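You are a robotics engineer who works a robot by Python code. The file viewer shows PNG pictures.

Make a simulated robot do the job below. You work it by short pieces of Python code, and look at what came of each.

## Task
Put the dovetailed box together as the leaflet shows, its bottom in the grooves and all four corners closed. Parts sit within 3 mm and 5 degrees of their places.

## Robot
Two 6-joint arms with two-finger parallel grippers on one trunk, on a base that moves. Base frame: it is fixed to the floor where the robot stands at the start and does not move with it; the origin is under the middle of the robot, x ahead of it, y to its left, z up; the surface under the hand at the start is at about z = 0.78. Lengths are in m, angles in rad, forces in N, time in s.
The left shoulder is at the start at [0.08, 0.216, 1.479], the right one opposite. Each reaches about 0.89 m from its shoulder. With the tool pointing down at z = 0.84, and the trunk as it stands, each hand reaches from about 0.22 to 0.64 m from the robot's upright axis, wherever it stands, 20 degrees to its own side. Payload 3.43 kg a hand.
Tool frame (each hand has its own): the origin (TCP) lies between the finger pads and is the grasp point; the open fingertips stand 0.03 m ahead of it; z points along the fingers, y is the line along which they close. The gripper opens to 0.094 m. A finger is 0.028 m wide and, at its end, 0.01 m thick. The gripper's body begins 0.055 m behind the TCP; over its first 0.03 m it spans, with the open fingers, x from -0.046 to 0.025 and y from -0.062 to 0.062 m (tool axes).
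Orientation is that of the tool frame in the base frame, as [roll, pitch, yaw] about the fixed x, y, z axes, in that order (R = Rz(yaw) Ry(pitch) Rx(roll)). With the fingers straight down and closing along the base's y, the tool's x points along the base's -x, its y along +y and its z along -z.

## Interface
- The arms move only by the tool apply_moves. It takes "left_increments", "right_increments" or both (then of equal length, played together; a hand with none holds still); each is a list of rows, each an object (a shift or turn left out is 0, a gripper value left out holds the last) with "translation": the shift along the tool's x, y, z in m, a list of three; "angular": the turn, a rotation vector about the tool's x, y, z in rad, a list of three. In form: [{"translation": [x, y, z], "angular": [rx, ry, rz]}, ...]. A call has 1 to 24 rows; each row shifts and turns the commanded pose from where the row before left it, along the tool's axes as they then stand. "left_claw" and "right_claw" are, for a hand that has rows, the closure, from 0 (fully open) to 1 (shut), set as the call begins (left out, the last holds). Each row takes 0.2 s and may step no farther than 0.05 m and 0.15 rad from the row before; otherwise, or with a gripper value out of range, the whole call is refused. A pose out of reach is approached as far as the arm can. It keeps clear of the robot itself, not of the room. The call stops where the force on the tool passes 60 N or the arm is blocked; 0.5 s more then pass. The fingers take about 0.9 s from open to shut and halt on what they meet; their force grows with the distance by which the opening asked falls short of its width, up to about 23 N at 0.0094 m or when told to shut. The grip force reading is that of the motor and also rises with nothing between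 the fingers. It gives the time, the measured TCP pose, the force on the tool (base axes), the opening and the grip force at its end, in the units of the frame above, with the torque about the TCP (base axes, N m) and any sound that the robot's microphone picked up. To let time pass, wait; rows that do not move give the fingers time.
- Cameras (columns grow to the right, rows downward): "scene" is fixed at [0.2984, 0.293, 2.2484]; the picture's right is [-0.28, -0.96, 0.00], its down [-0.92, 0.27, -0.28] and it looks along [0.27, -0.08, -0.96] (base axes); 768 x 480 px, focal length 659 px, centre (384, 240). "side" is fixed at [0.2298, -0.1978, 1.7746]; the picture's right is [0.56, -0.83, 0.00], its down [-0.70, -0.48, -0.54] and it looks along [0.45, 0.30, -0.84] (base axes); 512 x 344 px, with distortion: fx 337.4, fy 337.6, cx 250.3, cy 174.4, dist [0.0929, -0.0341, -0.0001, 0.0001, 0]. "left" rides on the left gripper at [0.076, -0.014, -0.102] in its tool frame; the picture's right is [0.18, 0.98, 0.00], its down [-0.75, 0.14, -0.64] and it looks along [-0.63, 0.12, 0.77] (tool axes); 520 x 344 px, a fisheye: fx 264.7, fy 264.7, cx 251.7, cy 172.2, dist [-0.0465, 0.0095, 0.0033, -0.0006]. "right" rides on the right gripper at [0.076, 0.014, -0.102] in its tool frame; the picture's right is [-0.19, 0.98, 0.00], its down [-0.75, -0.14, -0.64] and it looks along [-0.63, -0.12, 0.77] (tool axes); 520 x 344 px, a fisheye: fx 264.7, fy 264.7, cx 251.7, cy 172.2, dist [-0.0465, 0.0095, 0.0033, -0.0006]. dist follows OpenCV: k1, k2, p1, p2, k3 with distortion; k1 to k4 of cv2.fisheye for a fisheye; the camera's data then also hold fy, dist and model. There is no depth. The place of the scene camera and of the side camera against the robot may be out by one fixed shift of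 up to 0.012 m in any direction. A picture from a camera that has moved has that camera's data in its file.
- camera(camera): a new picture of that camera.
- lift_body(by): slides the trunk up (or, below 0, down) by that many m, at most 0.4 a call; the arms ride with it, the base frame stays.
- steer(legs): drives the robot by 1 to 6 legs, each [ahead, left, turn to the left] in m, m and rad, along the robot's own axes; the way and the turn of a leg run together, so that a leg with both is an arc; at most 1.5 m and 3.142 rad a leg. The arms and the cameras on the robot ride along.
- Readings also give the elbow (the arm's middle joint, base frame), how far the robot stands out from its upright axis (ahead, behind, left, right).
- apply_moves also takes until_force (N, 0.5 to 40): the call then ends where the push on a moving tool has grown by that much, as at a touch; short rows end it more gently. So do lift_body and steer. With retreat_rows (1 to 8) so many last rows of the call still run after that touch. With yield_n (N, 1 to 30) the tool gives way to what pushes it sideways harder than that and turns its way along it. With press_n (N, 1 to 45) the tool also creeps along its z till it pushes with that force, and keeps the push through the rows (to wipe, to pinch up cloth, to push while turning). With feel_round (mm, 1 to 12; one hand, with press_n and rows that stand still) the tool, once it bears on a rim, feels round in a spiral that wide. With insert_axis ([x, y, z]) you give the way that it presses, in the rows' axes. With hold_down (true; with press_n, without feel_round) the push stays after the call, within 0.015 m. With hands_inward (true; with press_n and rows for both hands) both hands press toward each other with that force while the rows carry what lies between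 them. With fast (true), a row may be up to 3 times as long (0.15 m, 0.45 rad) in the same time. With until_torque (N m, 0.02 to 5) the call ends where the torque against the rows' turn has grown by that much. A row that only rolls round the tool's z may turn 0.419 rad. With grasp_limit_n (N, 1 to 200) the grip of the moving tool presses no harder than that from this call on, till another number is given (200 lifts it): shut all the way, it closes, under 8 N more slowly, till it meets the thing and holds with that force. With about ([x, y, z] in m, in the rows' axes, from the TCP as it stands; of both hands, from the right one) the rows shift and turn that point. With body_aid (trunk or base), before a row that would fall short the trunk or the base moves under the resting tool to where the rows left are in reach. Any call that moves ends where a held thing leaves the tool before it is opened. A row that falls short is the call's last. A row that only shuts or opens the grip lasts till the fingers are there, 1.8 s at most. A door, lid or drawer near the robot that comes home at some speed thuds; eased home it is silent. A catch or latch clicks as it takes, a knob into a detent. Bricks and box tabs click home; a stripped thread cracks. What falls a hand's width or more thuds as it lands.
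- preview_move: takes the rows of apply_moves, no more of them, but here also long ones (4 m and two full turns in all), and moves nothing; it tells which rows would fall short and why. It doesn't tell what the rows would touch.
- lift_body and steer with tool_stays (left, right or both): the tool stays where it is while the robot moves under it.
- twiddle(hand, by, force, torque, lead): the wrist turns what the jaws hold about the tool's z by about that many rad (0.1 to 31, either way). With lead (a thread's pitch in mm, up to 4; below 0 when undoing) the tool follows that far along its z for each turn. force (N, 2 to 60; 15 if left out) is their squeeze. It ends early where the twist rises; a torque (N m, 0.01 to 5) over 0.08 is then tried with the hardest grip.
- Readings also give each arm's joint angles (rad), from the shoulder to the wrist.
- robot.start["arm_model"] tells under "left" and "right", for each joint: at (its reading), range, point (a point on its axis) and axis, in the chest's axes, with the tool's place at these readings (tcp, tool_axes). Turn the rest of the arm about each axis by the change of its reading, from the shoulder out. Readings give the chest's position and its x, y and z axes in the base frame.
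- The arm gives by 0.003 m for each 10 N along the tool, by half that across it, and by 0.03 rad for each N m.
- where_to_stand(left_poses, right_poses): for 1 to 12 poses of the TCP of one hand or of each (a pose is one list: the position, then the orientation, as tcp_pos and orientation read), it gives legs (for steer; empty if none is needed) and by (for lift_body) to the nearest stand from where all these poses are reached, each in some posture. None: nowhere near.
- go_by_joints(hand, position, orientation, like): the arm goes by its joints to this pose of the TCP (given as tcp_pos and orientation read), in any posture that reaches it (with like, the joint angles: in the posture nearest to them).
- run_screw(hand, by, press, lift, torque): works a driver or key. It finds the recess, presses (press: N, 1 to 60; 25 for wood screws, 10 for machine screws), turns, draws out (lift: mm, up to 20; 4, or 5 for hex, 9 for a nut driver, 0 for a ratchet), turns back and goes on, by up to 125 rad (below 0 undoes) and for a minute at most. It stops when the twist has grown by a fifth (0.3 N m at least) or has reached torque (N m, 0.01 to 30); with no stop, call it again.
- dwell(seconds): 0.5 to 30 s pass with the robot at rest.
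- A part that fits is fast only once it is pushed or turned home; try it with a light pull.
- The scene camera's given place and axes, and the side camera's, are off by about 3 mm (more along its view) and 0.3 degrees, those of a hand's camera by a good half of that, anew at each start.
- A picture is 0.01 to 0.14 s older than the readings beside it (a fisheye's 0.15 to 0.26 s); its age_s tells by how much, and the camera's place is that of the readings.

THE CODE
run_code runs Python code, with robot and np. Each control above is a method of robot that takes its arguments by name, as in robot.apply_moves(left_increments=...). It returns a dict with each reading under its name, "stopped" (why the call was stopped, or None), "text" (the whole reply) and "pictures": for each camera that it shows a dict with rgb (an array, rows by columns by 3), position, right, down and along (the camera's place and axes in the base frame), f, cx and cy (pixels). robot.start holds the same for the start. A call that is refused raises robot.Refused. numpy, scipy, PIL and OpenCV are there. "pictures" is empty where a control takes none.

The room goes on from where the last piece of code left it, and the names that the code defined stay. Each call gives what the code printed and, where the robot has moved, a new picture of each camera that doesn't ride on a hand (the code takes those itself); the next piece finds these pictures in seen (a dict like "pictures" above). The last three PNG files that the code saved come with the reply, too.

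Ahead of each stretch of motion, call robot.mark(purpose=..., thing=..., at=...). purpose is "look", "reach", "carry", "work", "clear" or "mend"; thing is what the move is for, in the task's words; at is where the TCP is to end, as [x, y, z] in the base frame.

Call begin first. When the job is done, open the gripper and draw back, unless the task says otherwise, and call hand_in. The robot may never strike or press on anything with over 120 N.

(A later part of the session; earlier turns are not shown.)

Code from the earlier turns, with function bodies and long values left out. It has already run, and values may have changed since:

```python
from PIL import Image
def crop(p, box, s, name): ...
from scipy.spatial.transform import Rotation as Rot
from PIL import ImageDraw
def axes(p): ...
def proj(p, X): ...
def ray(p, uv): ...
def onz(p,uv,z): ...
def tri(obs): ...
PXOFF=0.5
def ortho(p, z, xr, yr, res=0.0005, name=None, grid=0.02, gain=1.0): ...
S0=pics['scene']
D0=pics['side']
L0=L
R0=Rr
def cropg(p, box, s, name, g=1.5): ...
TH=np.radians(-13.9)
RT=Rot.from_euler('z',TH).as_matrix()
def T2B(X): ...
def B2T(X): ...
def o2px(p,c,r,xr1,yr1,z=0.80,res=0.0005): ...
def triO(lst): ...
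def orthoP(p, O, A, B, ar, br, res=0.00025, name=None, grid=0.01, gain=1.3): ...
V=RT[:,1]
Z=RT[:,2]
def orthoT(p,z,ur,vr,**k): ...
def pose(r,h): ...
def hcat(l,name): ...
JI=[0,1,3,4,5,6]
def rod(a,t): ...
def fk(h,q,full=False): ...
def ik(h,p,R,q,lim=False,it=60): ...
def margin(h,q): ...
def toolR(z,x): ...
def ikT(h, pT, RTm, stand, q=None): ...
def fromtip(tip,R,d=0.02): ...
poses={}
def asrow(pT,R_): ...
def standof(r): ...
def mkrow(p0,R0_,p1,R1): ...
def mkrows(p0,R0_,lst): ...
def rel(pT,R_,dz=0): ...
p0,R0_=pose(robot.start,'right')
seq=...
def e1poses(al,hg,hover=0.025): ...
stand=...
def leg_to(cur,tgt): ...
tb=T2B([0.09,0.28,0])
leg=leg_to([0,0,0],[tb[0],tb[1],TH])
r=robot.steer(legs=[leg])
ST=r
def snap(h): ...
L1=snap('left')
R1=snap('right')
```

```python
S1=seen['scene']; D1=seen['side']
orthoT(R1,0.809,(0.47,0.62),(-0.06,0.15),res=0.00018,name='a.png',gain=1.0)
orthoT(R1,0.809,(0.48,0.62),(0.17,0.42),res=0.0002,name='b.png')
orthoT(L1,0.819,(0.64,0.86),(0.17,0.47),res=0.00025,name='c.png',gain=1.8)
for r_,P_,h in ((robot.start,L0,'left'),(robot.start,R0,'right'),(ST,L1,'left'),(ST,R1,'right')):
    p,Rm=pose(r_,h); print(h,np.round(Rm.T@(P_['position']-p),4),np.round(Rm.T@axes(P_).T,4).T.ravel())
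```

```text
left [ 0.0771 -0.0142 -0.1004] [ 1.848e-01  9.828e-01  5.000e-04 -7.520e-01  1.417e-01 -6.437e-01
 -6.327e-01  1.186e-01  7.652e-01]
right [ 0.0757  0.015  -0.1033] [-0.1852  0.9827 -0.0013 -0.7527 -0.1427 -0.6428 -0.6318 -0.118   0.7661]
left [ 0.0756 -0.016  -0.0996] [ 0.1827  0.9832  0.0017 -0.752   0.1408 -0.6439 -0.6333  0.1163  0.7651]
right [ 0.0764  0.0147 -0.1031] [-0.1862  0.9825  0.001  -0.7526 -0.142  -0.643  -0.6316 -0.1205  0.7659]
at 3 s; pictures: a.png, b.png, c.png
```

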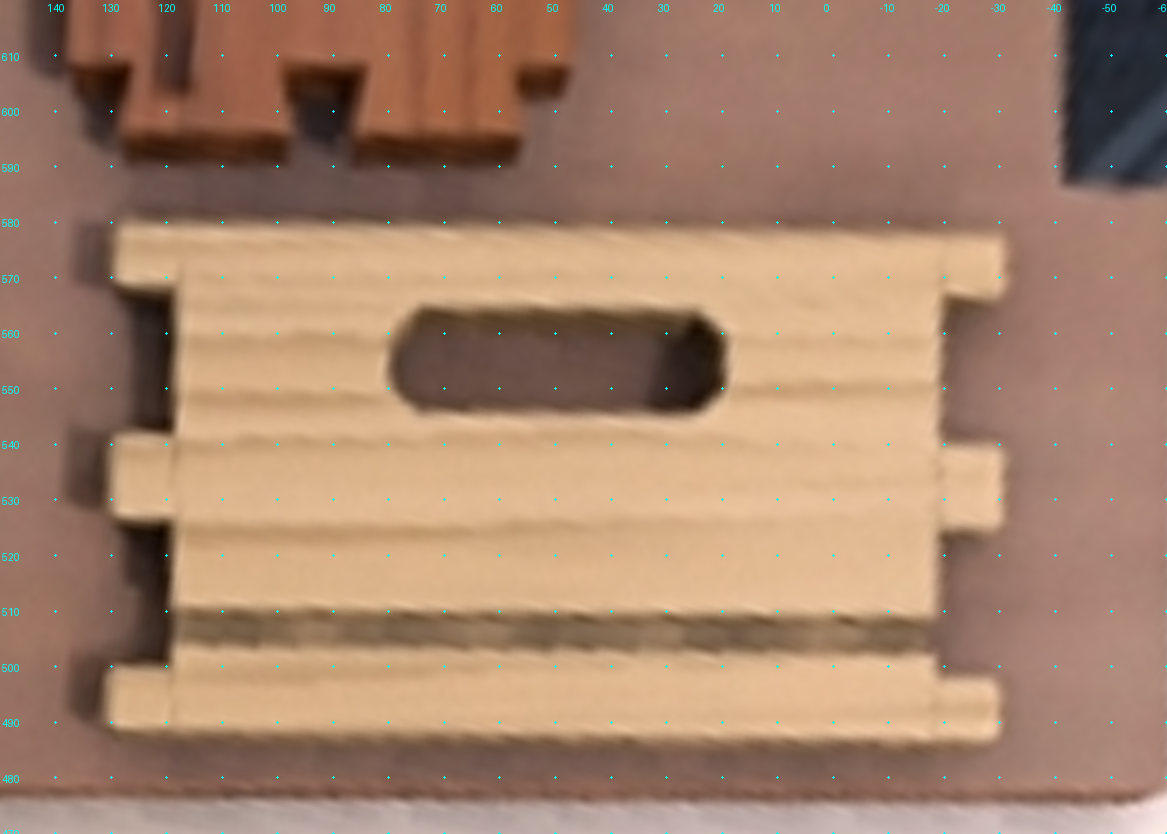

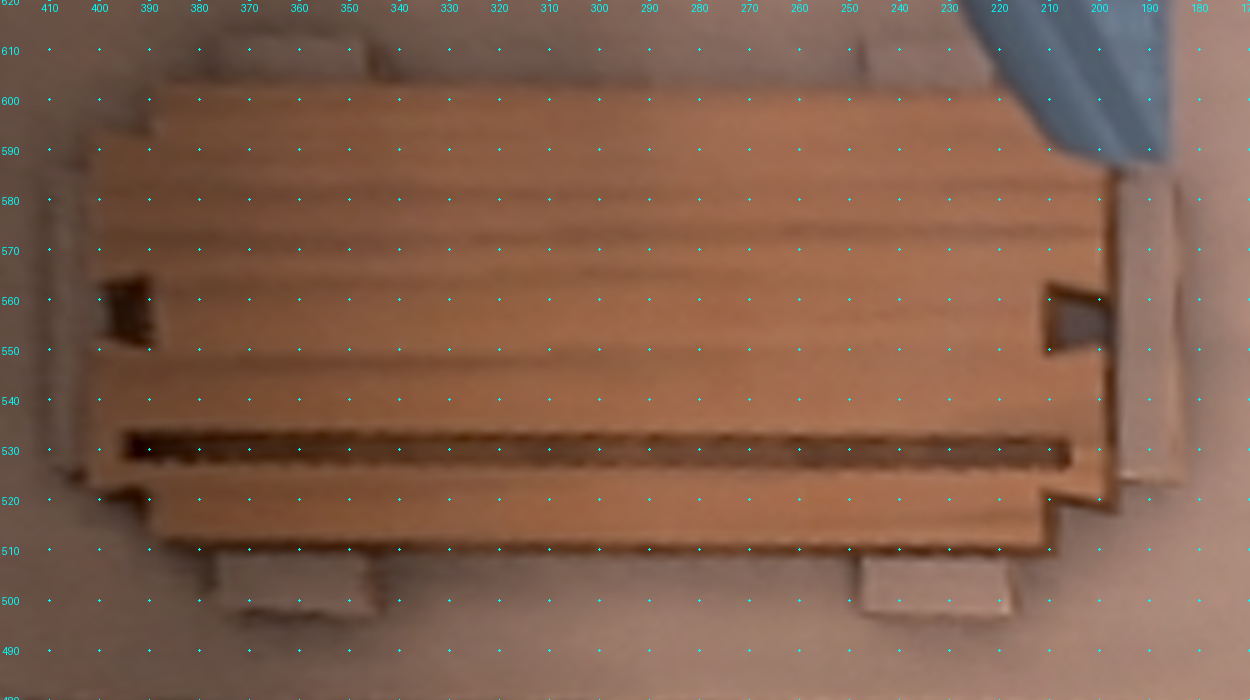

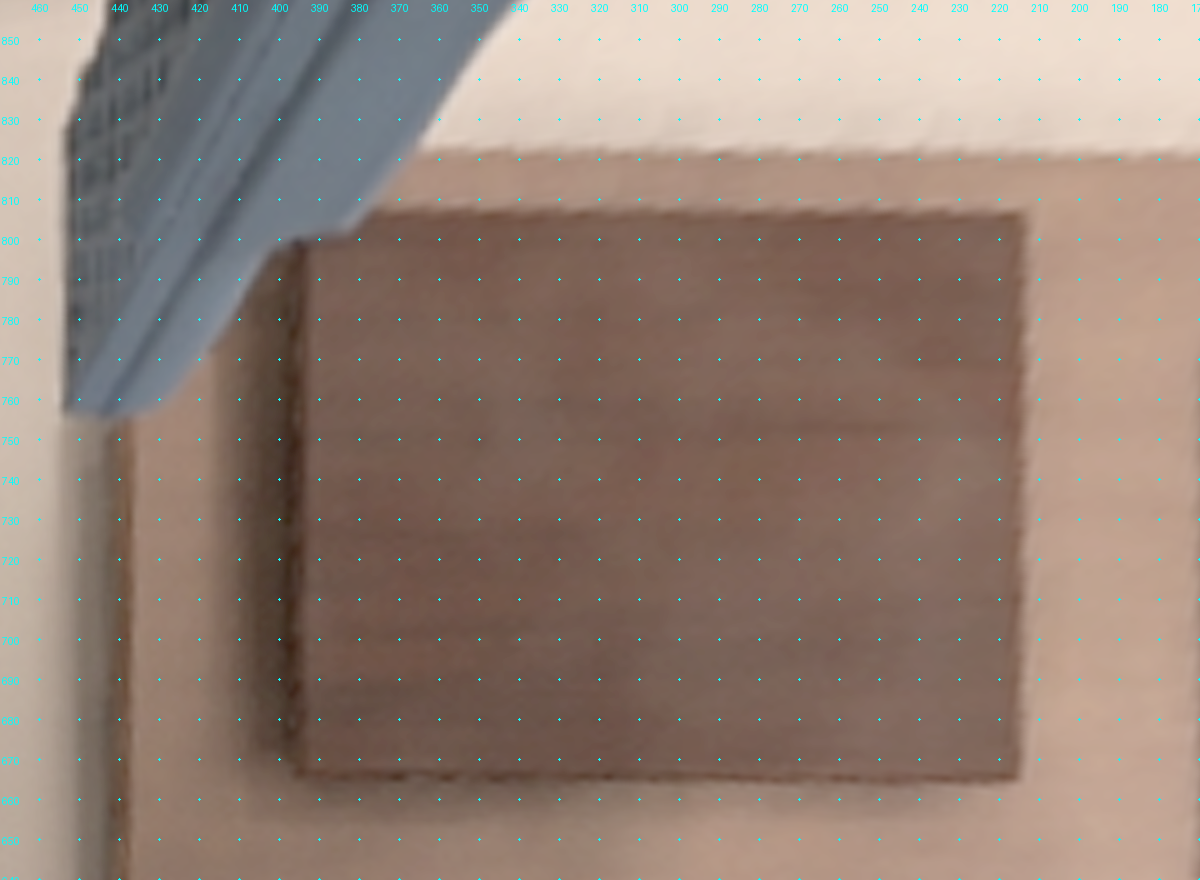

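```python
from scipy.spatial import ConvexHull, cKDTree
from scipy.ndimage import map_coordinates, gaussian_filter
DIM=dict(Ls=0.200,Le=0.160,W=0.090,t=0.012,g0=0.0155,g1=0.022,gd=0.005,mi=0.0145,mo=0.0105,hi=0.0115,ho=0.0095,Lp=0.184,Wp=0.144,tp=0.005,fw=0.013,fz=0.030)
def loop(P): return [(P[i],P[(i+1)%len(P)]) for i in range(len(P))]
def box(x,y,z): return np.array([[a,b,c] for a in x for b in y for c in z])
def side_model(d):
    L,W,t=d['Ls']/2,d['W']/2,d['t']; b=L-t
    h=[(b,-W),(b,-W+d['hi']),(L,-W+d['ho']),(L,-d['mo']/2),(b,-d['mi']/2),(b,d['mi']/2),(L,d['mo']/2),(L,W-d['ho']),(b,W-d['hi']),(b,W)]
    o=h+[(-x,y) for x,y in h[::-1]]
    E=loop([(x,y,0) for x,y in o])+loop([(x,y,-t) for x,y in o])+[((x,y,0),(x,y,-t)) for x,y in o]
    g=b+d['gd']; E+=loop([(g,-W+d['g0'],0),(g,-W+d['g1'],0),(-g,-W+d['g1'],0),(-g,-W+d['g0'],0)])
    S=[box((-b,b),(-W,W),(-t,0))]
    for sx in (1,-1):
        for k in (1,5): S.append(np.array([(sx*x,y,z) for x,y in h[k:k+4] for z in (0,-t)]+[(sx*(b-0.002),y,z) for x,y in (h[k],h[k+3]) for z in (0,-t)]))
    return np.array(E,float),S
def end_model(d):
    L,W,t=d['Le']/2,d['W']/2,d['t']; b=L-t
    def outl(hh,m,z):
        h=[(L,-W),(L,-W+hh),(b,-W+hh),(b,-m/2),(L,-m/2),(L,m/2),(b,m/2),(b,W-hh),(L,W-hh),(L,W)]
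        return [(x,y,z) for x,y in h+[(-x,y) for x,y in h[::-1]]]
    a=outl(d['hi'],d['mi'],0); c=outl(d['ho'],d['mo'],-t)
    E=loop(a)+loop(c)+list(zip(a,c))
    E+=[((-b,-W+d['g0'],0),(b,-W+d['g0'],0)),((-b,-W+d['g1'],0),(b,-W+d['g1'],0))]
    S=[box((-b,b),(-W,W),(-t,0))]
    for i,j in ((0,1),(4,5),(8,9)):
        S.append(np.array([(sx*L,o[k][1],o[k][2]) for sx in (1,-1) for o in (a,c) for k in (i,j)]))
    return np.array(E,float),S
def plate_model(d):
    L,W,t=d['Lp']/2,d['Wp']/2,d['tp']; o=[(L,W),(-L,W),(-L,-W),(L,-W)]
    E=loop([(x,y,0) for x,y in o])+loop([(x,y,-t) for x,y in o])+[((x,y,0),(x,y,-t)) for x,y in o]
    return np.array(E,float),[box((-L,L),(-W,W),(-t,0))]
MODEL={'A':side_model,'B':side_model,'E1':end_model,'E2':end_model,'P':plate_model}
def hulls(S,p,R): return [ConvexHull(s@R.T+p).equations for s in S]
def occluded(C,X,H,shr=0.00012):
    occ=np.zeros(len(X),bool); D=X-C
    for eq in H:
        n=eq[:,:3]; dd=eq[:,3]+shr; a=n@C+dd; b=D@n.T
        with np.errstate(divide='ignore',invalid='ignore'): t=-a/b
        t0=np.max(np.where(b<0,t,0),1); t1=np.min(np.where(b>0,t,1),1)
        occ|=(np.maximum(t0,0)<np.minimum(t1,1))
    return occ
def grip_solids(w):
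    S=[]
    for s in (1,-1):
        S.append(np.array([(x,s*(w/2+y),z) for x in (-0.0155,0.0155) for y,z in ((-0.0005,0.0315),(0.0115,0.0315),(-0.0005,-0.06),(0.022,-0.06),(0.0175,0.012))]))
    S.append(box((-0.046,0.027),(-0.064,0.064),(-0.13,-0.054)))
    return S
def arm_solids(r,h):
    # rough solids of the arm for the fixed cameras
    p,R=pose(r,h); wr=p-R[:,2]*0.205; el=np.array(r[h+'_elbow'])
    sph=np.array([[a,b,c] for a in(-1,0,1) for b in(-1,0,1) for c in(-1,0,1) if (a,b,c)!=(0,0,0)],float); sph/=np.linalg.norm(sph,axis=1)[:,None]
    return [ConvexHull(np.r_[wr+sph*0.055,el+sph*0.075]).equations,ConvexHull(np.r_[wr+sph*0.055,p-R[:,2]*0.11+sph*0.06]).equations]
def camcorr(p,c):
    q=dict(p); A=axes(p); q['position']=p['position']+c[:3]@A; A2=Rot.from_rotvec(c[3:]).as_matrix().T@A
    q['right'],q['down'],q['along']=A2; return q
def overlay(p,items,box_=None,s=3,name=None,g=1.3,pts=None,H=None):
    hh,ww=p['rgb'].shape[:2]; box_=box_ or (0,0,ww,hh)
    a=(255*(p['rgb']/255.)**(1/g)).astype('u1'); im=Image.fromarray(a).crop(box_); im=im.resize((int(im.width*s),int(im.height*s)),Image.BICUBIC); d=ImageDraw.Draw(im)
    HH=list(H or [])
    for n,(pp,R) in items.items(): HH+=hulls(MODEL[n](DIM)[1],pp,R)
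    for n,(pp,R) in items.items():
        E=MODEL[n](DIM)[0]@R.T+pp
        X=np.concatenate([a+(b-a)*np.linspace(0,1,max(3,int(np.linalg.norm(b-a)/0.0012)))[:,None] for a,b in E])
        X=X[~occluded(p['position'],X,HH)]
        for u,v in (proj(p,X)-box_[:2])*s: d.point((u-0.5,v-0.5),fill=(0,255,0)); d.point((u+0.5,v-0.5),fill=(0,255,0))
    if pts is not None:
        for u,v in (np.array(pts)-box_[:2])*s: d.ellipse((u-1.5,v-1.5,u+.5,v+.5),fill=(255,0,0))
    if name: im.save(name)
    return im
def flat(u,v,z,yaw): return T2B([u,v,z]),RT@Rot.from_euler('z',yaw).as_matrix()
# local y = +45 is the box's top edge; groove on -y
PARTS={'A':flat(0.5545,0.298,0.809,-np.pi/2-0.008),'E1':flat(0.533,0.0495,0.809,-np.pi/2-0.012),'B':flat(0.696,0.092,0.809,np.pi),'E2':flat(0.750,-0.02,0.809,0),'P':flat(0.739,0.302,0.817,-np.pi/2)}
overlay(R1,PARTS,(130,10,480,240),4,'a.png')
overlay(L0,PARTS,(0,0,280,210),4,'b.png')
```

```text
at 3 s; pictures: a.png, b.png
```

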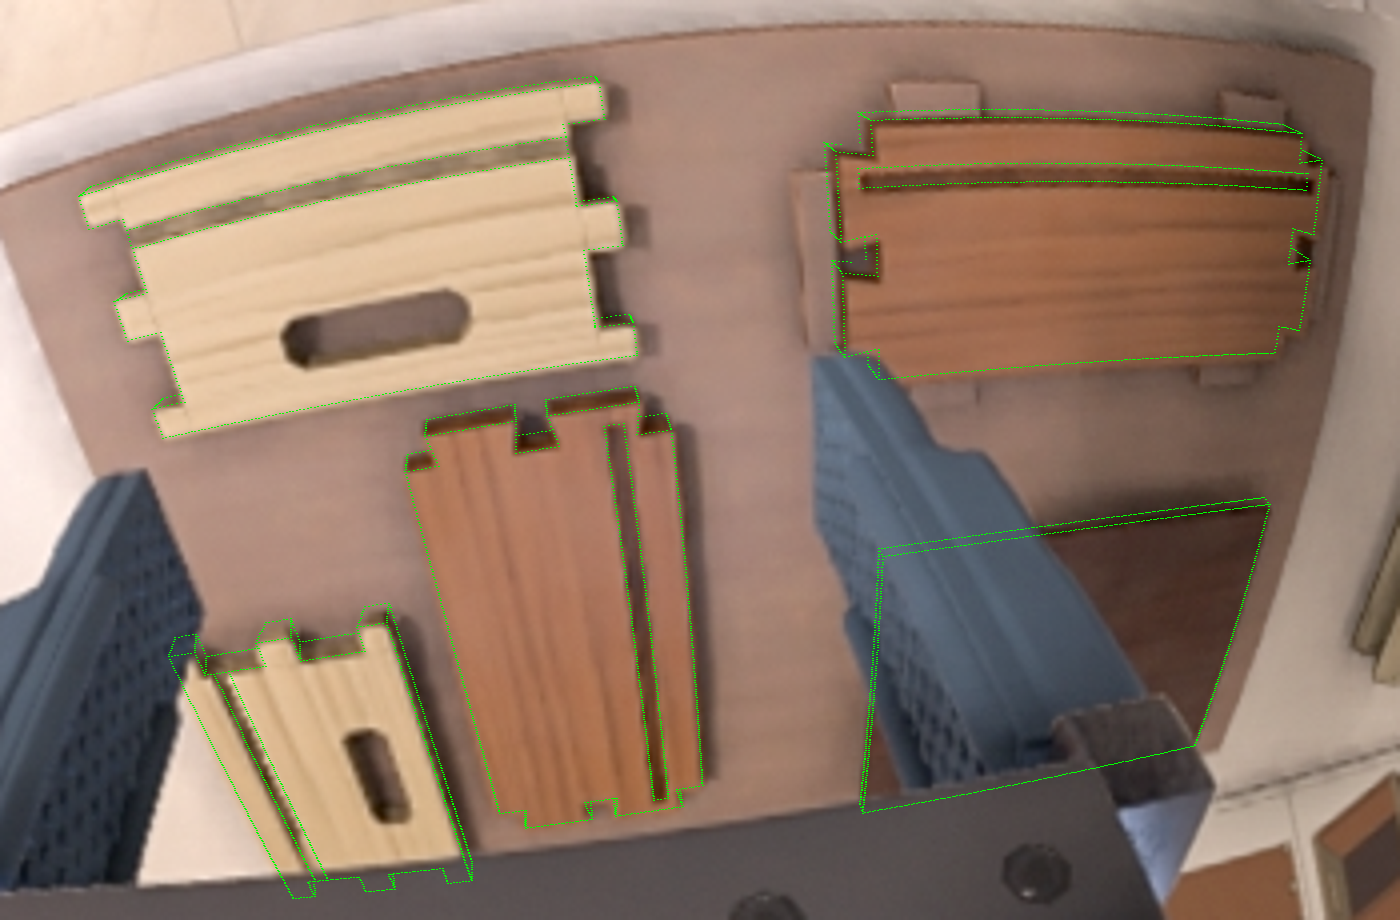

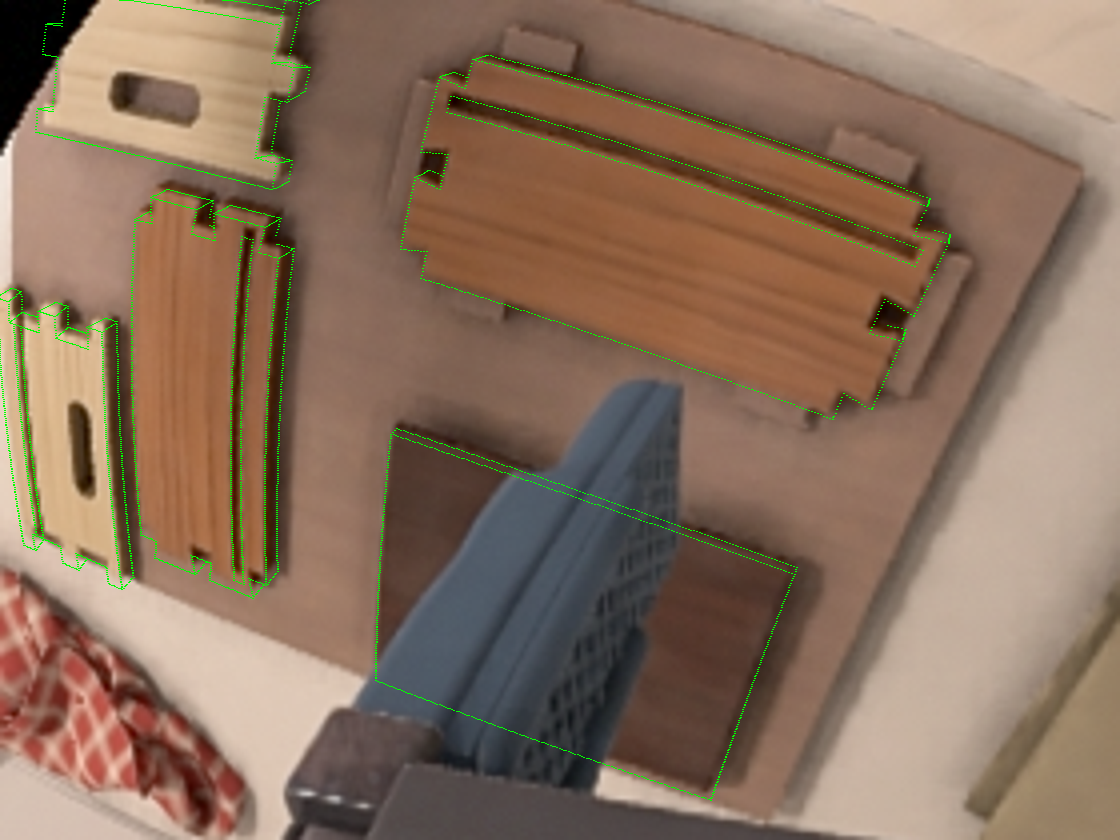

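```python
MOUNT={}
_ms={'left':[],'right':[]}
def addmount(r_,P_,h):
    p,Rm=pose(r_,h); _ms[h].append((Rm.T@(P_['position']-p),Rm.T@axes(P_).T))
    MOUNT[h]=(np.mean([m[0] for m in _ms[h]],0),Rot.from_matrix([m[1] for m in _ms[h]]).mean().as_matrix())
for a_ in ((robot.start,L0,'left'),(robot.start,R0,'right'),(ST,L1,'left'),(ST,R1,'right')): addmount(*a_)
def tool_of(P_,h):
    Rm=axes(P_).T@MOUNT[h][1].T; return P_['position']-Rm@MOUNT[h][0],Rm
VIEWS={}; POSES={}; PAR={}; PRI={}
def par(n,v,s):
    PAR[n]=np.atleast_1d(np.array(v,float)); PRI[n]=(PAR[n].copy(),np.ones(len(PAR[n]))*np.array(s,float))
for h in ('left','right'): par('cam_'+h,np.zeros(6),[0.002]*3+[0.004]*3)
for h in ('scene','side'): par('cam_'+h,np.zeros(6),[0.008]*3+[0.006]*3)
for k,s_ in dict(Ls=.001,Le=.001,W=.0007,t=.0004,g0=.001,g1=.001,gd=.001,mi=.001,mo=.001,hi=.001,ho=.001,Lp=.003,Wp=.003,tp=.001,fw=.001,fz=.0003).items(): par('d_'+k,DIM[k],s_)
par('ztop',0.809,0.01)
def addpose(key,model,p,R,sig,hand=None,ztie=False):
    POSES[key]=dict(model=model,p=np.array(p,float),R=np.array(R),hand=hand,ztie=ztie); par('p_'+key,np.zeros(6),sig)
for n,(p,R_) in PARTS.items(): addpose(n,n,p,R_,[.01,.01,.01 if n=='P' else 1e-5,1e-5,1e-5,.03],ztie=n!='P')
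def getpose(key,view=None):
    o=POSES[key]; c=PAR['p_'+key]; p=o['p']+o['R']@c[:3]; R=o['R']@Rot.from_rotvec(c[3:]).as_matrix()
    if o['ztie']: p=p.copy(); p[2]+=PAR['ztop'][0]-0.809
    if o['hand'] and view is not None:
        tp,tR=vtool(view,o['hand']); return tp+tR@p,tR@R
    return p,R
def addview(name,pic,cam,r,keys,fingers=False,wt=1.0,other=None):
    tools={h:pose(r,h) for h in ('left','right')}
    if cam in tools: tools[cam]=tool_of(pic,cam); par('v_'+name,np.zeros(6),[.0004]*3+[.0012]*3)
    if other is not None:
        oh='left' if cam=='right' else 'right'; tools[oh]=tool_of(other,oh)
    f=pic['rgb'].astype('f4')/255; f=gaussian_filter(f**1.5,(0.5,0.5,0))
    VIEWS[name]=dict(pic=pic,cam=cam,r=r,keys=list(keys),tools=tools,f=f,fingers=fingers,wt=wt)
def vtool(name,h):
    v=VIEWS[name]; p,R=v['tools'][h]
    if v['cam']==h:
        c=PAR['v_'+name]; return p+R@c[:3],R@Rot.from_rotvec(c[3:]).as_matrix()
    return p,R
def vcam(name):
    v=VIEWS[name]; q=dict(v['pic']); h=v['cam']
    if h in ('left','right'):
        p,R=vtool(name,h); q['position']=p+R@MOUNT[h][0]; q['right'],q['down'],q['along']=(R@MOUNT[h][1]).T
    return camcorr(q,PAR['cam_'+h])
def dims():
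    for k in DIM: DIM[k]=float(PAR['d_'+k][0])
    return DIM
def finger_edges(w,d):
    E=[]
    for s in (1,-1):
        y=s*w/2; E+=[((0.008,y,d['fz']),(-0.009,y,d['fz'])),((-d['fw'],y,0.026),(-d['fw'],y,0.014))]
    return np.array(E)
def vedges(name,key,cache):
    v=VIEWS[name]
    if key=='fingers':
        p,R=vtool(name,v['cam']); return finger_edges(v['r'][v['cam']+'_width'],DIM)@R.T+p
    m=POSES[key]['model']
    if m not in cache: cache[m]=MODEL[m](DIM)[0]
    p,R=getpose(key,name); return cache[m]@R.T+p
def vhulls(name,grip=True):
    v=VIEWS[name]; H=[]
    for k in v['keys']: H+=hulls(MODEL[POSES[k]['model']](DIM)[1],*getpose(k,name))
    for k in v['keys']:
        if k=='A':  # cleats
            L,W=DIM['Ls']/2,DIM['W']/2; zz=(-0.012,-0.005)
            H+=hulls([box((s*L,s*(L+.012)),(-.031,.031),zz) for s in (1,-1)]+[box((s*.048,s*.081),(t*W,t*(W+.012)),zz) for s in (1,-1) for t in (1,-1)],*getpose(k,name))
    if grip:
        for h in ('left','right'):
            H+=hulls(grip_solids(v['r'][h+'_width']),*vtool(name,h))
            if h!=v['cam']: H+=arm_solids(v['r'],h)
    return H
def measure(name,rad,step=2.0,thr=0.012):
    v=VIEWS[name]; cam=vcam(name); H=vhulls(name); cache={}; hh,ww=v['f'].shape[:2]
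    K=[];I=[];Sx=[];UV=[];N=[];END=[]
    for key in v['keys']+(['fingers'] if v['fingers'] else []):
        E=vedges(name,key,cache); e2=proj(cam,E); ln=np.linalg.norm(e2[:,1]-e2[:,0],axis=1)
        ii=[];ss=[];en=[]
        for i,l in enumerate(ln):
            if l<2 or l>1500: continue
            n=max(1,int(l/step)); s=(np.arange(n)+.5)/n; ii+=[i]*n; ss+=list(s); en+=list(np.minimum(s,1-s)*l)
        if not ii: continue
        ii=np.array(ii); ss=np.array(ss); en=np.array(en); X=E[ii,0]+(E[ii,1]-E[ii,0])*ss[:,None]
        ok=np.ones(len(X),bool) if key=='fingers' else ~occluded(cam['position'],X,H)
        uv=proj(cam,X); tg=proj(cam,X+(E[ii,1]-E[ii,0])*1e-3)-uv; tg/=np.linalg.norm(tg,axis=1)[:,None]
        ok&=(uv[:,0]>4)&(uv[:,0]<ww-4)&(uv[:,1]>4)&(uv[:,1]<hh-4)
        if cam.get('model')=='fisheye': ok&=np.hypot(uv[:,0]-cam['cx'],uv[:,1]-cam['cy'])<262
        K+=[key]*ok.sum(); I+=list(ii[ok]); Sx+=list(ss[ok]); UV+=list(uv[ok]); N+=list(np.c_[-tg[ok,1],tg[ok,0]]); END+=list(en[ok])
    if not K: return None
    K=np.array(K);I=np.array(I);Sx=np.array(Sx);UV=np.array(UV);N=np.array(N); ok=np.array(END)>1.4
    for a,b in cKDTree(UV).query_pairs(3.2):
        if (K[a]!=K[b] or I[a]!=I[b]) and abs(N[a]@N[b])>0.8 and 0.5<abs((UV[a]-UV[b])@N[a])<2.4: ok[a]=ok[b]=False
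    ts=np.arange(-rad-.5,rad+.51,0.25); T_=np.c_[N[:,1],-N[:,0]]; prof=0
    for o in (-0.7,0,0.7):
        Q=UV[:,None]+o*T_[:,None]+ts[None,:,None]*N[:,None]-PXOFF
        prof=prof+np.stack([map_coordinates(v['f'][...,c],[Q[...,1],Q[...,0]],order=3,mode='nearest') for c in range(3)],-1)/3
    g=np.linalg.norm(prof[:,3:]-prof[:,:-3],axis=-1)/0.75; tm=(ts[3:]+ts[:-3])/2
    pk=np.zeros_like(g); m=(g[:,1:-1]>=g[:,2:])&(g[:,1:-1]>g[:,:-2]); pk[:,1:-1]=np.where(m,g[:,1:-1],0)
    sc=np.sqrt(pk)*np.exp(-0.5*(tm/(0.6*rad))**2); j=np.clip(sc.argmax(1),1,g.shape[1]-2); ar=np.arange(len(j))
    ok&=pk[ar,j]>thr
    a,b,c=g[ar,j-1],g[ar,j],g[ar,j+1]; off=tm[j]+0.25*np.clip(0.5*(a-c)/np.minimum(a-2*b+c,-1e-9),-1,1)
    w=np.clip(b/0.06,0.2,1)*v['wt']
    cnt={}
    for k,i,o in zip(K,I,ok): cnt[(k,i)]=cnt.get((k,i),0)+o
    w=w*np.array([min(1,np.sqrt(12/max(cnt[(k,i)],1))) for k,i in zip(K,I)])
    return dict(K=K[ok],I=I[ok],S=Sx[ok],T=(UV+off[:,None]*N)[ok],N=N[ok],w=w[ok])
def vres(name,M,cache):
    X=np.zeros((len(M['K']),3))
    for key in set(M['K']):
        m=M['K']==key; E=vedges(name,key,cache)[M['I'][m]]; X[m]=E[:,0]+(E[:,1]-E[:,0])*M['S'][m][:,None]
    return ((proj(vcam(name),X)-M['T'])*M['N']).sum(1)
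MEAS={}; COV={}
def solve(views,free,rads=(3,2,1.5),sig=0.7,verbose=True):
    idx=[(n,i) for n in free for i in range(len(PAR[n])) if PRI[n][1][i]>2e-5]
    def dep(n,vn):
        v=VIEWS[vn]
        if n.startswith('v_'): return n=='v_'+vn
        if n.startswith('cam_'): return n=='cam_'+v['cam']
        if n.startswith('p_'): return n[2:] in v['keys']
        return True
    for rad in rads:
        dims()
        for vn in views: MEAS[vn]=measure(vn,rad)
        vs=[vn for vn in views if MEAS[vn] is not None and len(MEAS[vn]['K'])]
        cache={}; r0={vn:vres(vn,MEAS[vn],cache) for vn in vs}; J={vn:np.zeros((len(r0[vn]),len(idx))) for vn in vs}
        for c,(n,i) in enumerate(idx):
            PAR[n][i]+=1e-5; dims(); cc={} if n.startswith('d_') else cache
            for vn in vs:
                if dep(n,vn): J[vn][:,c]=(vres(vn,MEAS[vn],cc)-r0[vn])/1e-5
            PAR[n][i]-=1e-5; dims()
        r=np.concatenate([r0[v] for v in vs]); Jm=np.concatenate([J[v] for v in vs]); w=np.concatenate([MEAS[v]['w'] for v in vs])/sig
        x0=np.array([PAR[n][i]-PRI[n][0][i] for n,i in idx]); ps=np.array([PRI[n][1][i] for n,i in idx]); dx=np.zeros(len(idx))
        for it in range(12):
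            e=r+Jm@dx; ww=w**2/(1+(e/(0.25*rad))**2)
            Hs=Jm.T@(Jm*ww[:,None])+np.diag(1/ps**2); dx=-np.linalg.solve(Hs,Jm.T@(ww*r)+x0/ps**2)
        for (n,i),d_ in zip(idx,dx): PAR[n][i]+=d_
        dims()
    sd=np.sqrt(np.diag(np.linalg.inv(Hs)))
    for (n,i),s_ in zip(idx,sd): COV.setdefault(n,np.zeros(len(PAR[n])))[i]=s_
    if verbose: print(' '.join('%s:%d/%.2f'%(vn,len(MEAS[vn]['K']),np.median(np.abs(vres(vn,MEAS[vn],{})))) for vn in vs))
def showp(key,view=None):
    p,R=getpose(key,view); Rt=RT.T@R
    print(key,np.round(B2T(p)*1000,2),'x',np.round(Rt[:,0],4),'y',np.round(Rt[:,1],4),'sd',np.round(COV.get('p_'+key,np.zeros(6))*1000,2))
def vshow(name,box_=None,s=3,fn=None,g=1.3,pts=False):
    v=VIEWS[name]; items={POSES[k]['model']:getpose(k,name) for k in v['keys']}
    return overlay(vcam(name),items,box_,s,fn,g,MEAS[name]['T'] if pts else None,H=vhulls(name))
ALL=['A','B','E1','E2','P']
addview('L0',L0,'left',robot.start,ALL,True); addview('R0',R0,'right',robot.start,ALL,True)
addview('L1',L1,'left',ST,ALL,True); addview('R1',R1,'right',ST,ALL,True)
addview('S0',S0,'scene',robot.start,ALL,wt=0.7); addview('S1',S1,'scene',ST,ALL,wt=0.7); addview('D0',D0,'side',robot.start,ALL,wt=0.7)
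PAR['p_E2'][:2]=[0.003,0.0]
import time; t0=time.time()
hv=['L0','R0','L1','R1']
base=['cam_left','cam_right','ztop']+['p_'+k for k in ALL]
solve(hv,base+['v_'+v for v in hv],rads=(5,4,3,2))
solve(['S0','S1','D0'],['cam_scene','cam_side'],rads=(5,4,3,2))
av=hv+['S0','S1','D0']
solve(av,list(PAR),rads=(2.5,2,1.5,1.5))
print(time.time()-t0)
def report():
    for n in PAR:
        if not n.startswith('p_') and not n.startswith('d_'): print(n,np.round(PAR[n]*1000,2))
    print({k:round(v*1000,2) for k,v in DIM.items()})
report()
for k in ALL: showp(k)
vshow('R1',(130,10,480,240),4,'a.png',pts=True); vshow('L0',(0,0,350,210),4,'b.png',pts=True); None
```

```text
L0:619/0.16 R0:476/0.18 L1:138/0.12 R1:805/0.18
S0:470/0.19 S1:435/0.20 D0:207/0.19
L0:630/0.12 R0:460/0.16 L1:133/0.12 R1:800/0.13 S0:469/0.17 S1:435/0.19 D0:246/0.14
18.23020029067993
cam_left [ 1.52  0.2   0.16 -1.27  0.57 -1.4 ]
cam_right [-0.06 -3.77  4.35  1.26 -1.64 -2.73]
cam_scene [-1.61  2.04  4.45 -1.31 -2.13 -1.85]
cam_side [-5.28  0.81 -2.64 -1.67 -0.84 -0.8 ]
ztop [805.36]
v_L0 [-0.14 -0.08 -0.19  0.66 -0.27  0.03]
v_R0 [-0.16  0.05 -0.04  0.06 -0.23 -0.28]
v_L1 [ 0.01  0.09  0.11 -0.6   0.13 -0.09]
v_R1 [ 0.27 -0.14  0.09  0.2   0.25  0.32]
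{'Ls': 199.94, 'Le': 160.18, 'W': 89.98, 't': 12.0, 'g0': 14.73, 'g1': 21.7, 'gd': 5.42, 'mi': 14.91, 'mo': 10.84, 'hi': 10.98, 'ho': 9.05, 'Lp': 184.09, 'Wp': 144.1, 'tp': 5.04, 'fw': 13.16, 'fz': 29.86}
A [554.72 297.46 805.36] x [-0.0062 -1.      0.    ] y [ 1.     -0.0062  0.    ] sd [0.45 0.92 0.   0.   0.   2.02]
B [693.89  90.32 805.36] x [-1.      0.0072  0.    ] y [-0.0072 -1.      0.    ] sd [0.98 0.47 0.   0.   0.   2.49]
E1 [531.62  49.32 805.36] x [-0.0128 -0.9999  0.    ] y [ 0.9999 -0.0128  0.    ] sd [0.44 0.88 0.   0.   0.   2.31]
E2 [749.15 -21.18 805.36] x [ 1.e+00 -8.e-04  0.e+00] y [8.e-04 1.e+00 0.e+00] sd [1.1  0.6  0.   0.   0.   4.07]
P [741.13 300.72 811.52] x [-0.0057 -1.      0.    ] y [ 1.     -0.0057  0.    ] sd [0.59 1.89 1.   0.   0.   4.99]
at 3 s; pictures: a.png, b.png
```

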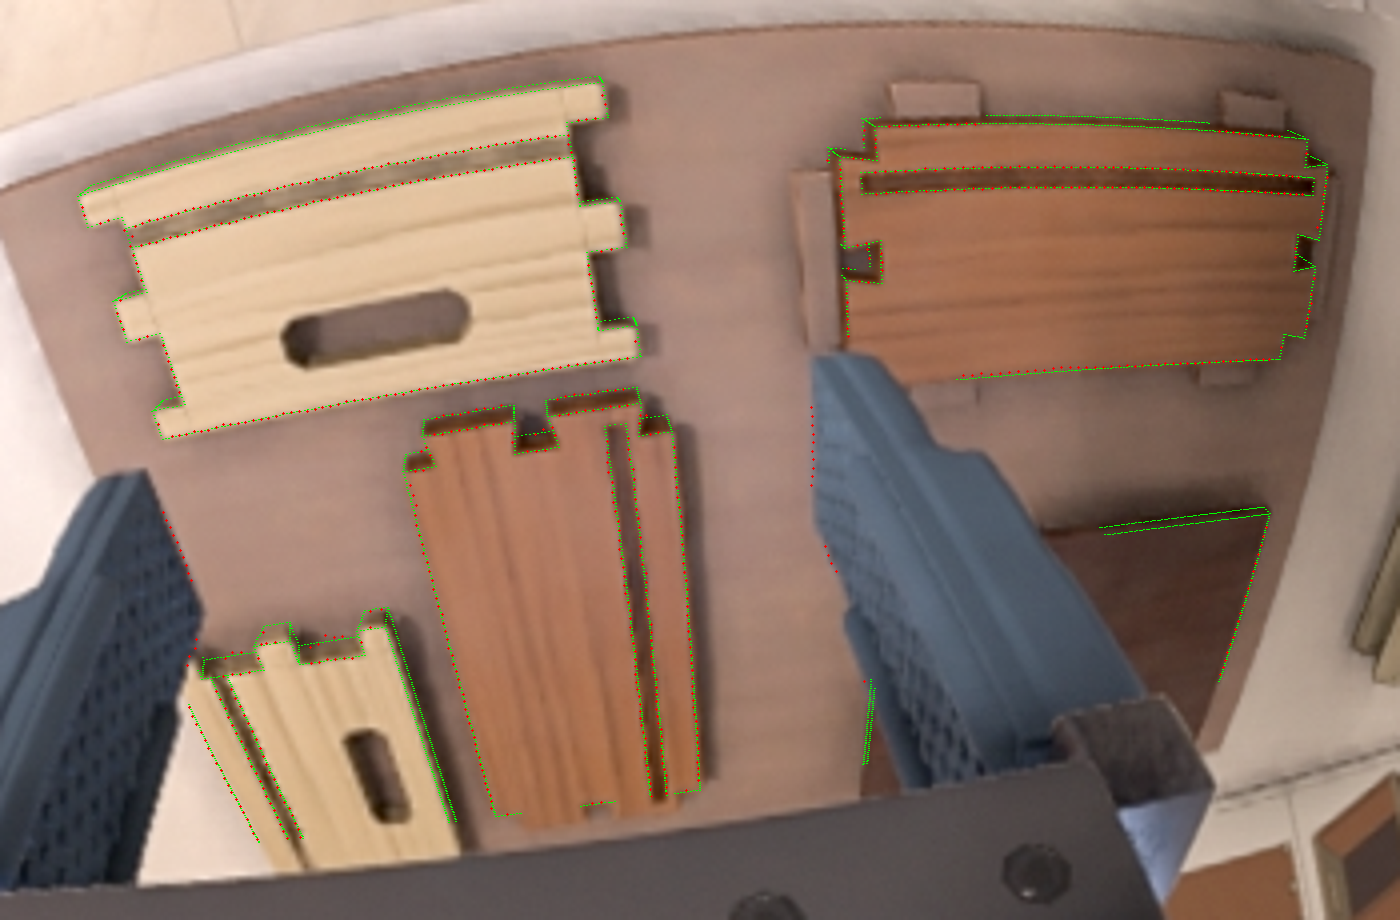

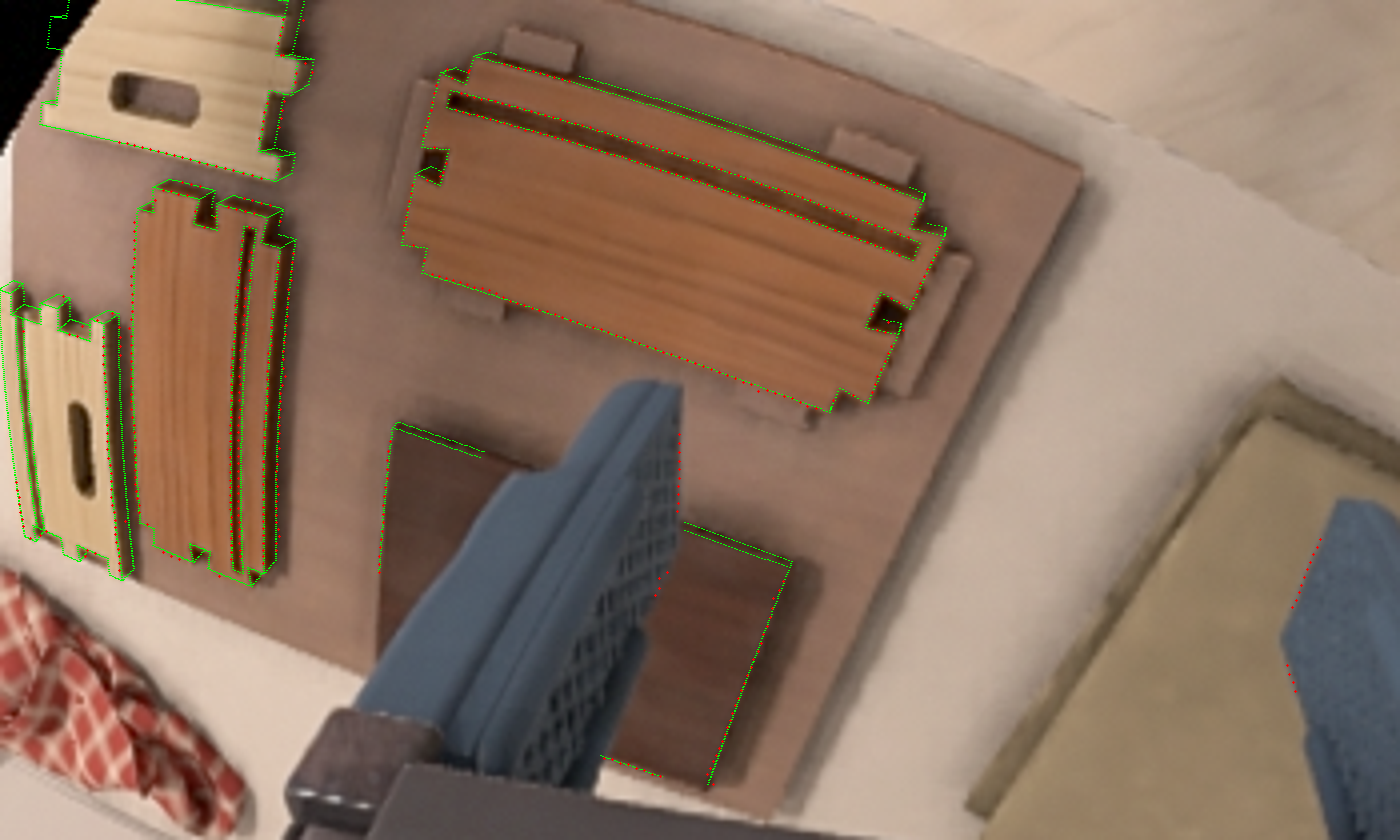

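```python
from scipy.spatial.transform import Slerp
LAST=ST
CMD={'left':tool_of(L1,'left'),'right':tool_of(R1,'right')}
def path(p0,R0_,wps,vmax=0.04,wmax=0.13,n=None,blend=0.25,ease=2.0):
    P=[p0]+[w[0] for w in wps]; Rs=Rot.from_matrix([R0_]+[w[1] for w in wps])
    c=[max(np.linalg.norm(P[i+1]-P[i])/vmax,(Rs[i].inv()*Rs[i+1]).magnitude()/wmax,1e-3) for i in range(len(wps))]
    cs=np.r_[0,np.cumsum(c)]; T=cs[-1]; sl=Slerp(cs,Rs); P=np.array(P)
    def at(s):
        s=np.clip(s,0,T); return np.stack([np.interp(s,cs,P[:,k]) for k in range(3)],-1),sl(s)
    if n is None: n=max(1,int(np.ceil(T+min(ease,T))))
    k=np.arange(n)+.5; vel=np.minimum(1,np.minimum(k,n-k)/max(ease,1e-6)); s=np.cumsum(vel)/vel.sum()*T
    out=[]
    for si in s:
        hw=min(blend*min(c)*2 if len(c)>1 else 0,si,T-si,1.5)
        pp,rr=at(si+np.linspace(-hw,hw,7)); out.append((pp.mean(0),rr.mean().as_matrix()))
    out[-1]=(np.array(wps[-1][0]),np.array(wps[-1][1]))
    return out
def chest():
    return np.array(LAST['chest position']),np.array(LAST['chest axes']).T
def ikcheck(h,pl,q=None,show=True):
    c,Rc=chest(); q=np.array(LAST[h+'_joint angles'])[JI] if q is None else q; worst=(9,None); me=0; mdq=0
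    for i,(p,R) in enumerate(pl):
        q2,e=ik(h,Rc.T@(p-c),Rc.T@R,q); mdq=max(mdq,np.abs(q2-q).max()); q=q2; m=margin(h,q); me=max(me,e)
        if m.min()<worst[0]: worst=(m.min(),(i,int(m.argmin())+1))
    if show: print(h,'n',len(pl),'margin %.2f at(row,joint)%s err %.4f maxdq %.2f'%(worst[0],worst[1],me,mdq),'q',np.round(q,2))
    return q
def ptxt(r):
    s='t %.1f stopped %s'%(r['t'],r['stopped'])
    for h in ('left','right'):
        s+='\n %s T%s F%s M%s w%.4f g%.1f'%(h[0],np.round(B2T(r[h+'_tcp_pos'])*1000,1),np.round(B2T(r[h+'_force']),1),np.round(B2T(r[h+'_moment']),2),r[h+'_width'],r[h+'_grasp_force'])
    known=('t','stopped','text','pictures','trunk travel left (down, up)','robot x, y, heading','stands out','chest position','chest axes')
    std=('tcp_pos','orientation','force','moment','width','grasp_force','joint angles','elbow')
    for k,v in r.items():
        if k not in known and not any(k==h+'_'+x for h in('left','right') for x in std): s+='\n  %s: %s'%(k,v)
    print(s)
def run(pl,claw=None,quiet=False,**kw):
    # pl: {hand:[poses]}
    global LAST
    n=max(len(v) for v in pl.values()); pl={h:list(v)+[v[-1]]*(n-len(v)) for h,v in pl.items()}
    for i in range(0,n,24):
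        a={}
        for h,v in pl.items():
            a[h+'_increments']=mkrows(*CMD[h],v[i:i+24])
            if claw and h in claw: a[h+'_claw']=claw[h]
        r=robot.apply_moves(**a,**kw); LAST=r
        for h,v in pl.items():
            CMD[h]=v[i:i+24][-1]; p,R=pose(r,h); dp=B2T(p-CMD[h][0])*1000; dr=B2T(Rot.from_matrix(R@CMD[h][1].T).as_rotvec())*1000
            if not quiet: print(h,'meas-cmd mm',np.round(dp,1),'mrad',np.round(dr,1))
            if r['stopped'] or 'press_n' in kw or 'yield_n' in kw: CMD[h]=(p,R)
        if r['stopped']: break
    if not quiet: ptxt(r)
    return r
def prev(pl):
    a={}
    for h,v in pl.items():
        v=v[::-1][::int(np.ceil(len(v)/24))][::-1]; a[h+'_increments']=mkrows(*CMD[h],v)
    print(robot.preview_move(**a)['text'])
def mark(purpose,thing,p): robot.mark(purpose=purpose,thing=thing,at=[float(x) for x in p])
def look(h,name,keys,fingers=False,wt=1.0):
    P_=snap(h); addview(name,P_,h,LAST,keys,fingers,wt)
    p,Rm=pose(LAST,h); tp,tR=tool_of(P_,h)
    print(name,'cam-tool minus cmd',np.round(B2T(tp-CMD[h][0])*1000,1),np.round(B2T(Rot.from_matrix(tR@CMD[h][1].T).as_rotvec())*1000,1),' in tool vs reading',np.round(Rm.T@(tp-p)*1000,1))
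    return P_
def end_grasp(key,xl,al,sgn=1,clear=0.0012):
    # sgn: which local x end goes up
    p,R=getpose(key); s,c=np.sin(al),np.cos(al); e=R[:,0]*sgn; up=R[:,2]
    Rg=toolR(-e*s-up*c,e*c-up*s); corner=p+e*xl+up*(-0.012+clear)
    return corner-0.030*Rg[:,2]-0.013*Rg[:,0],Rg
AL=np.radians(42)
g1=end_grasp('E1',0.008,AL); pre=(g1[0]+Z*0.03-V*0.02,g1[1])
pl=path(*CMD['right'],[pre]); q=ikcheck('right',pl); ikcheck('right',[g1],q); prev({'right':pl+[g1]}); print(B2T(g1[0]))
```

```text
right n 16 margin 0.02 at(row,joint)(0, 5) err 0.0000 maxdq 0.17 q [ 0.49  0.21  1.08  0.64 -1.66 -2.12]
right n 1 margin 0.46 at(row,joint)(0, 5) err 0.0000 maxdq 0.13 q [ 0.45  0.23  0.95  0.65 -1.55 -2.15]
every row is in reach
[0.53138794 0.03090373 0.82555669]
at 3 s; pictures: scene, side
```

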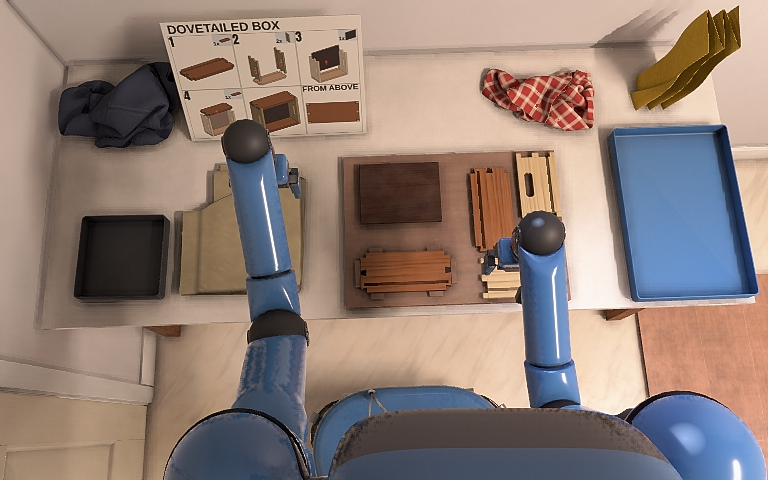

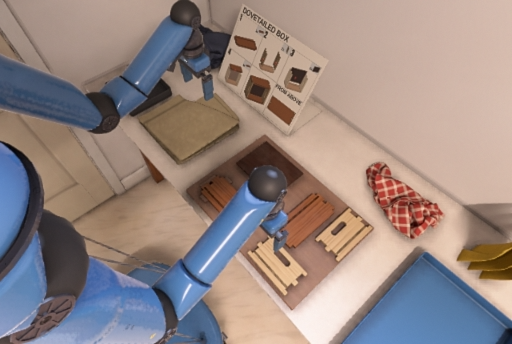

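```python
mark('reach','first end of the box',g1[0])
r=run({'right':pl})
R2=look('right','R2',ALL,True)
crop(R2,(0,0,520,344),2.6,'r.png')
solve(['R2'],['v_R2'],rads=(4,3,2)); print(PAR['v_R2']*1000)
vshow('R2',None,2.6,'a.png'); None
```

```text
right meas-cmd mm [-0.8 -1.2  1.3] mrad [-1.  -0.4  2.8]
t 6.3 stopped None
 l T[ 667.1  558.2 1064.4] F[-0.1 -0.5 -0.5] M[-0.01 -0.01 -0.01] w0.0941 g0.0
 r T[530.6   9.7 856.9] F[0.1 0.  0. ] M[ 0.   -0.02  0.03] w0.0940 g0.1
  right joints allow a turn about the tool's z of: [5.061, -0.873]
R2 cam-tool minus cmd [-0.9 -0.9  0.3] [-3.2 -3.2  5.1]  in tool vs reading [0.5 0.1 1. ]
R2:832/0.55
[ 0.96841117 -1.29045789  1.71435984  1.02947608 -1.47278644  4.03144483]
at 6 s; pictures: scene, side, r.png, a.png
```

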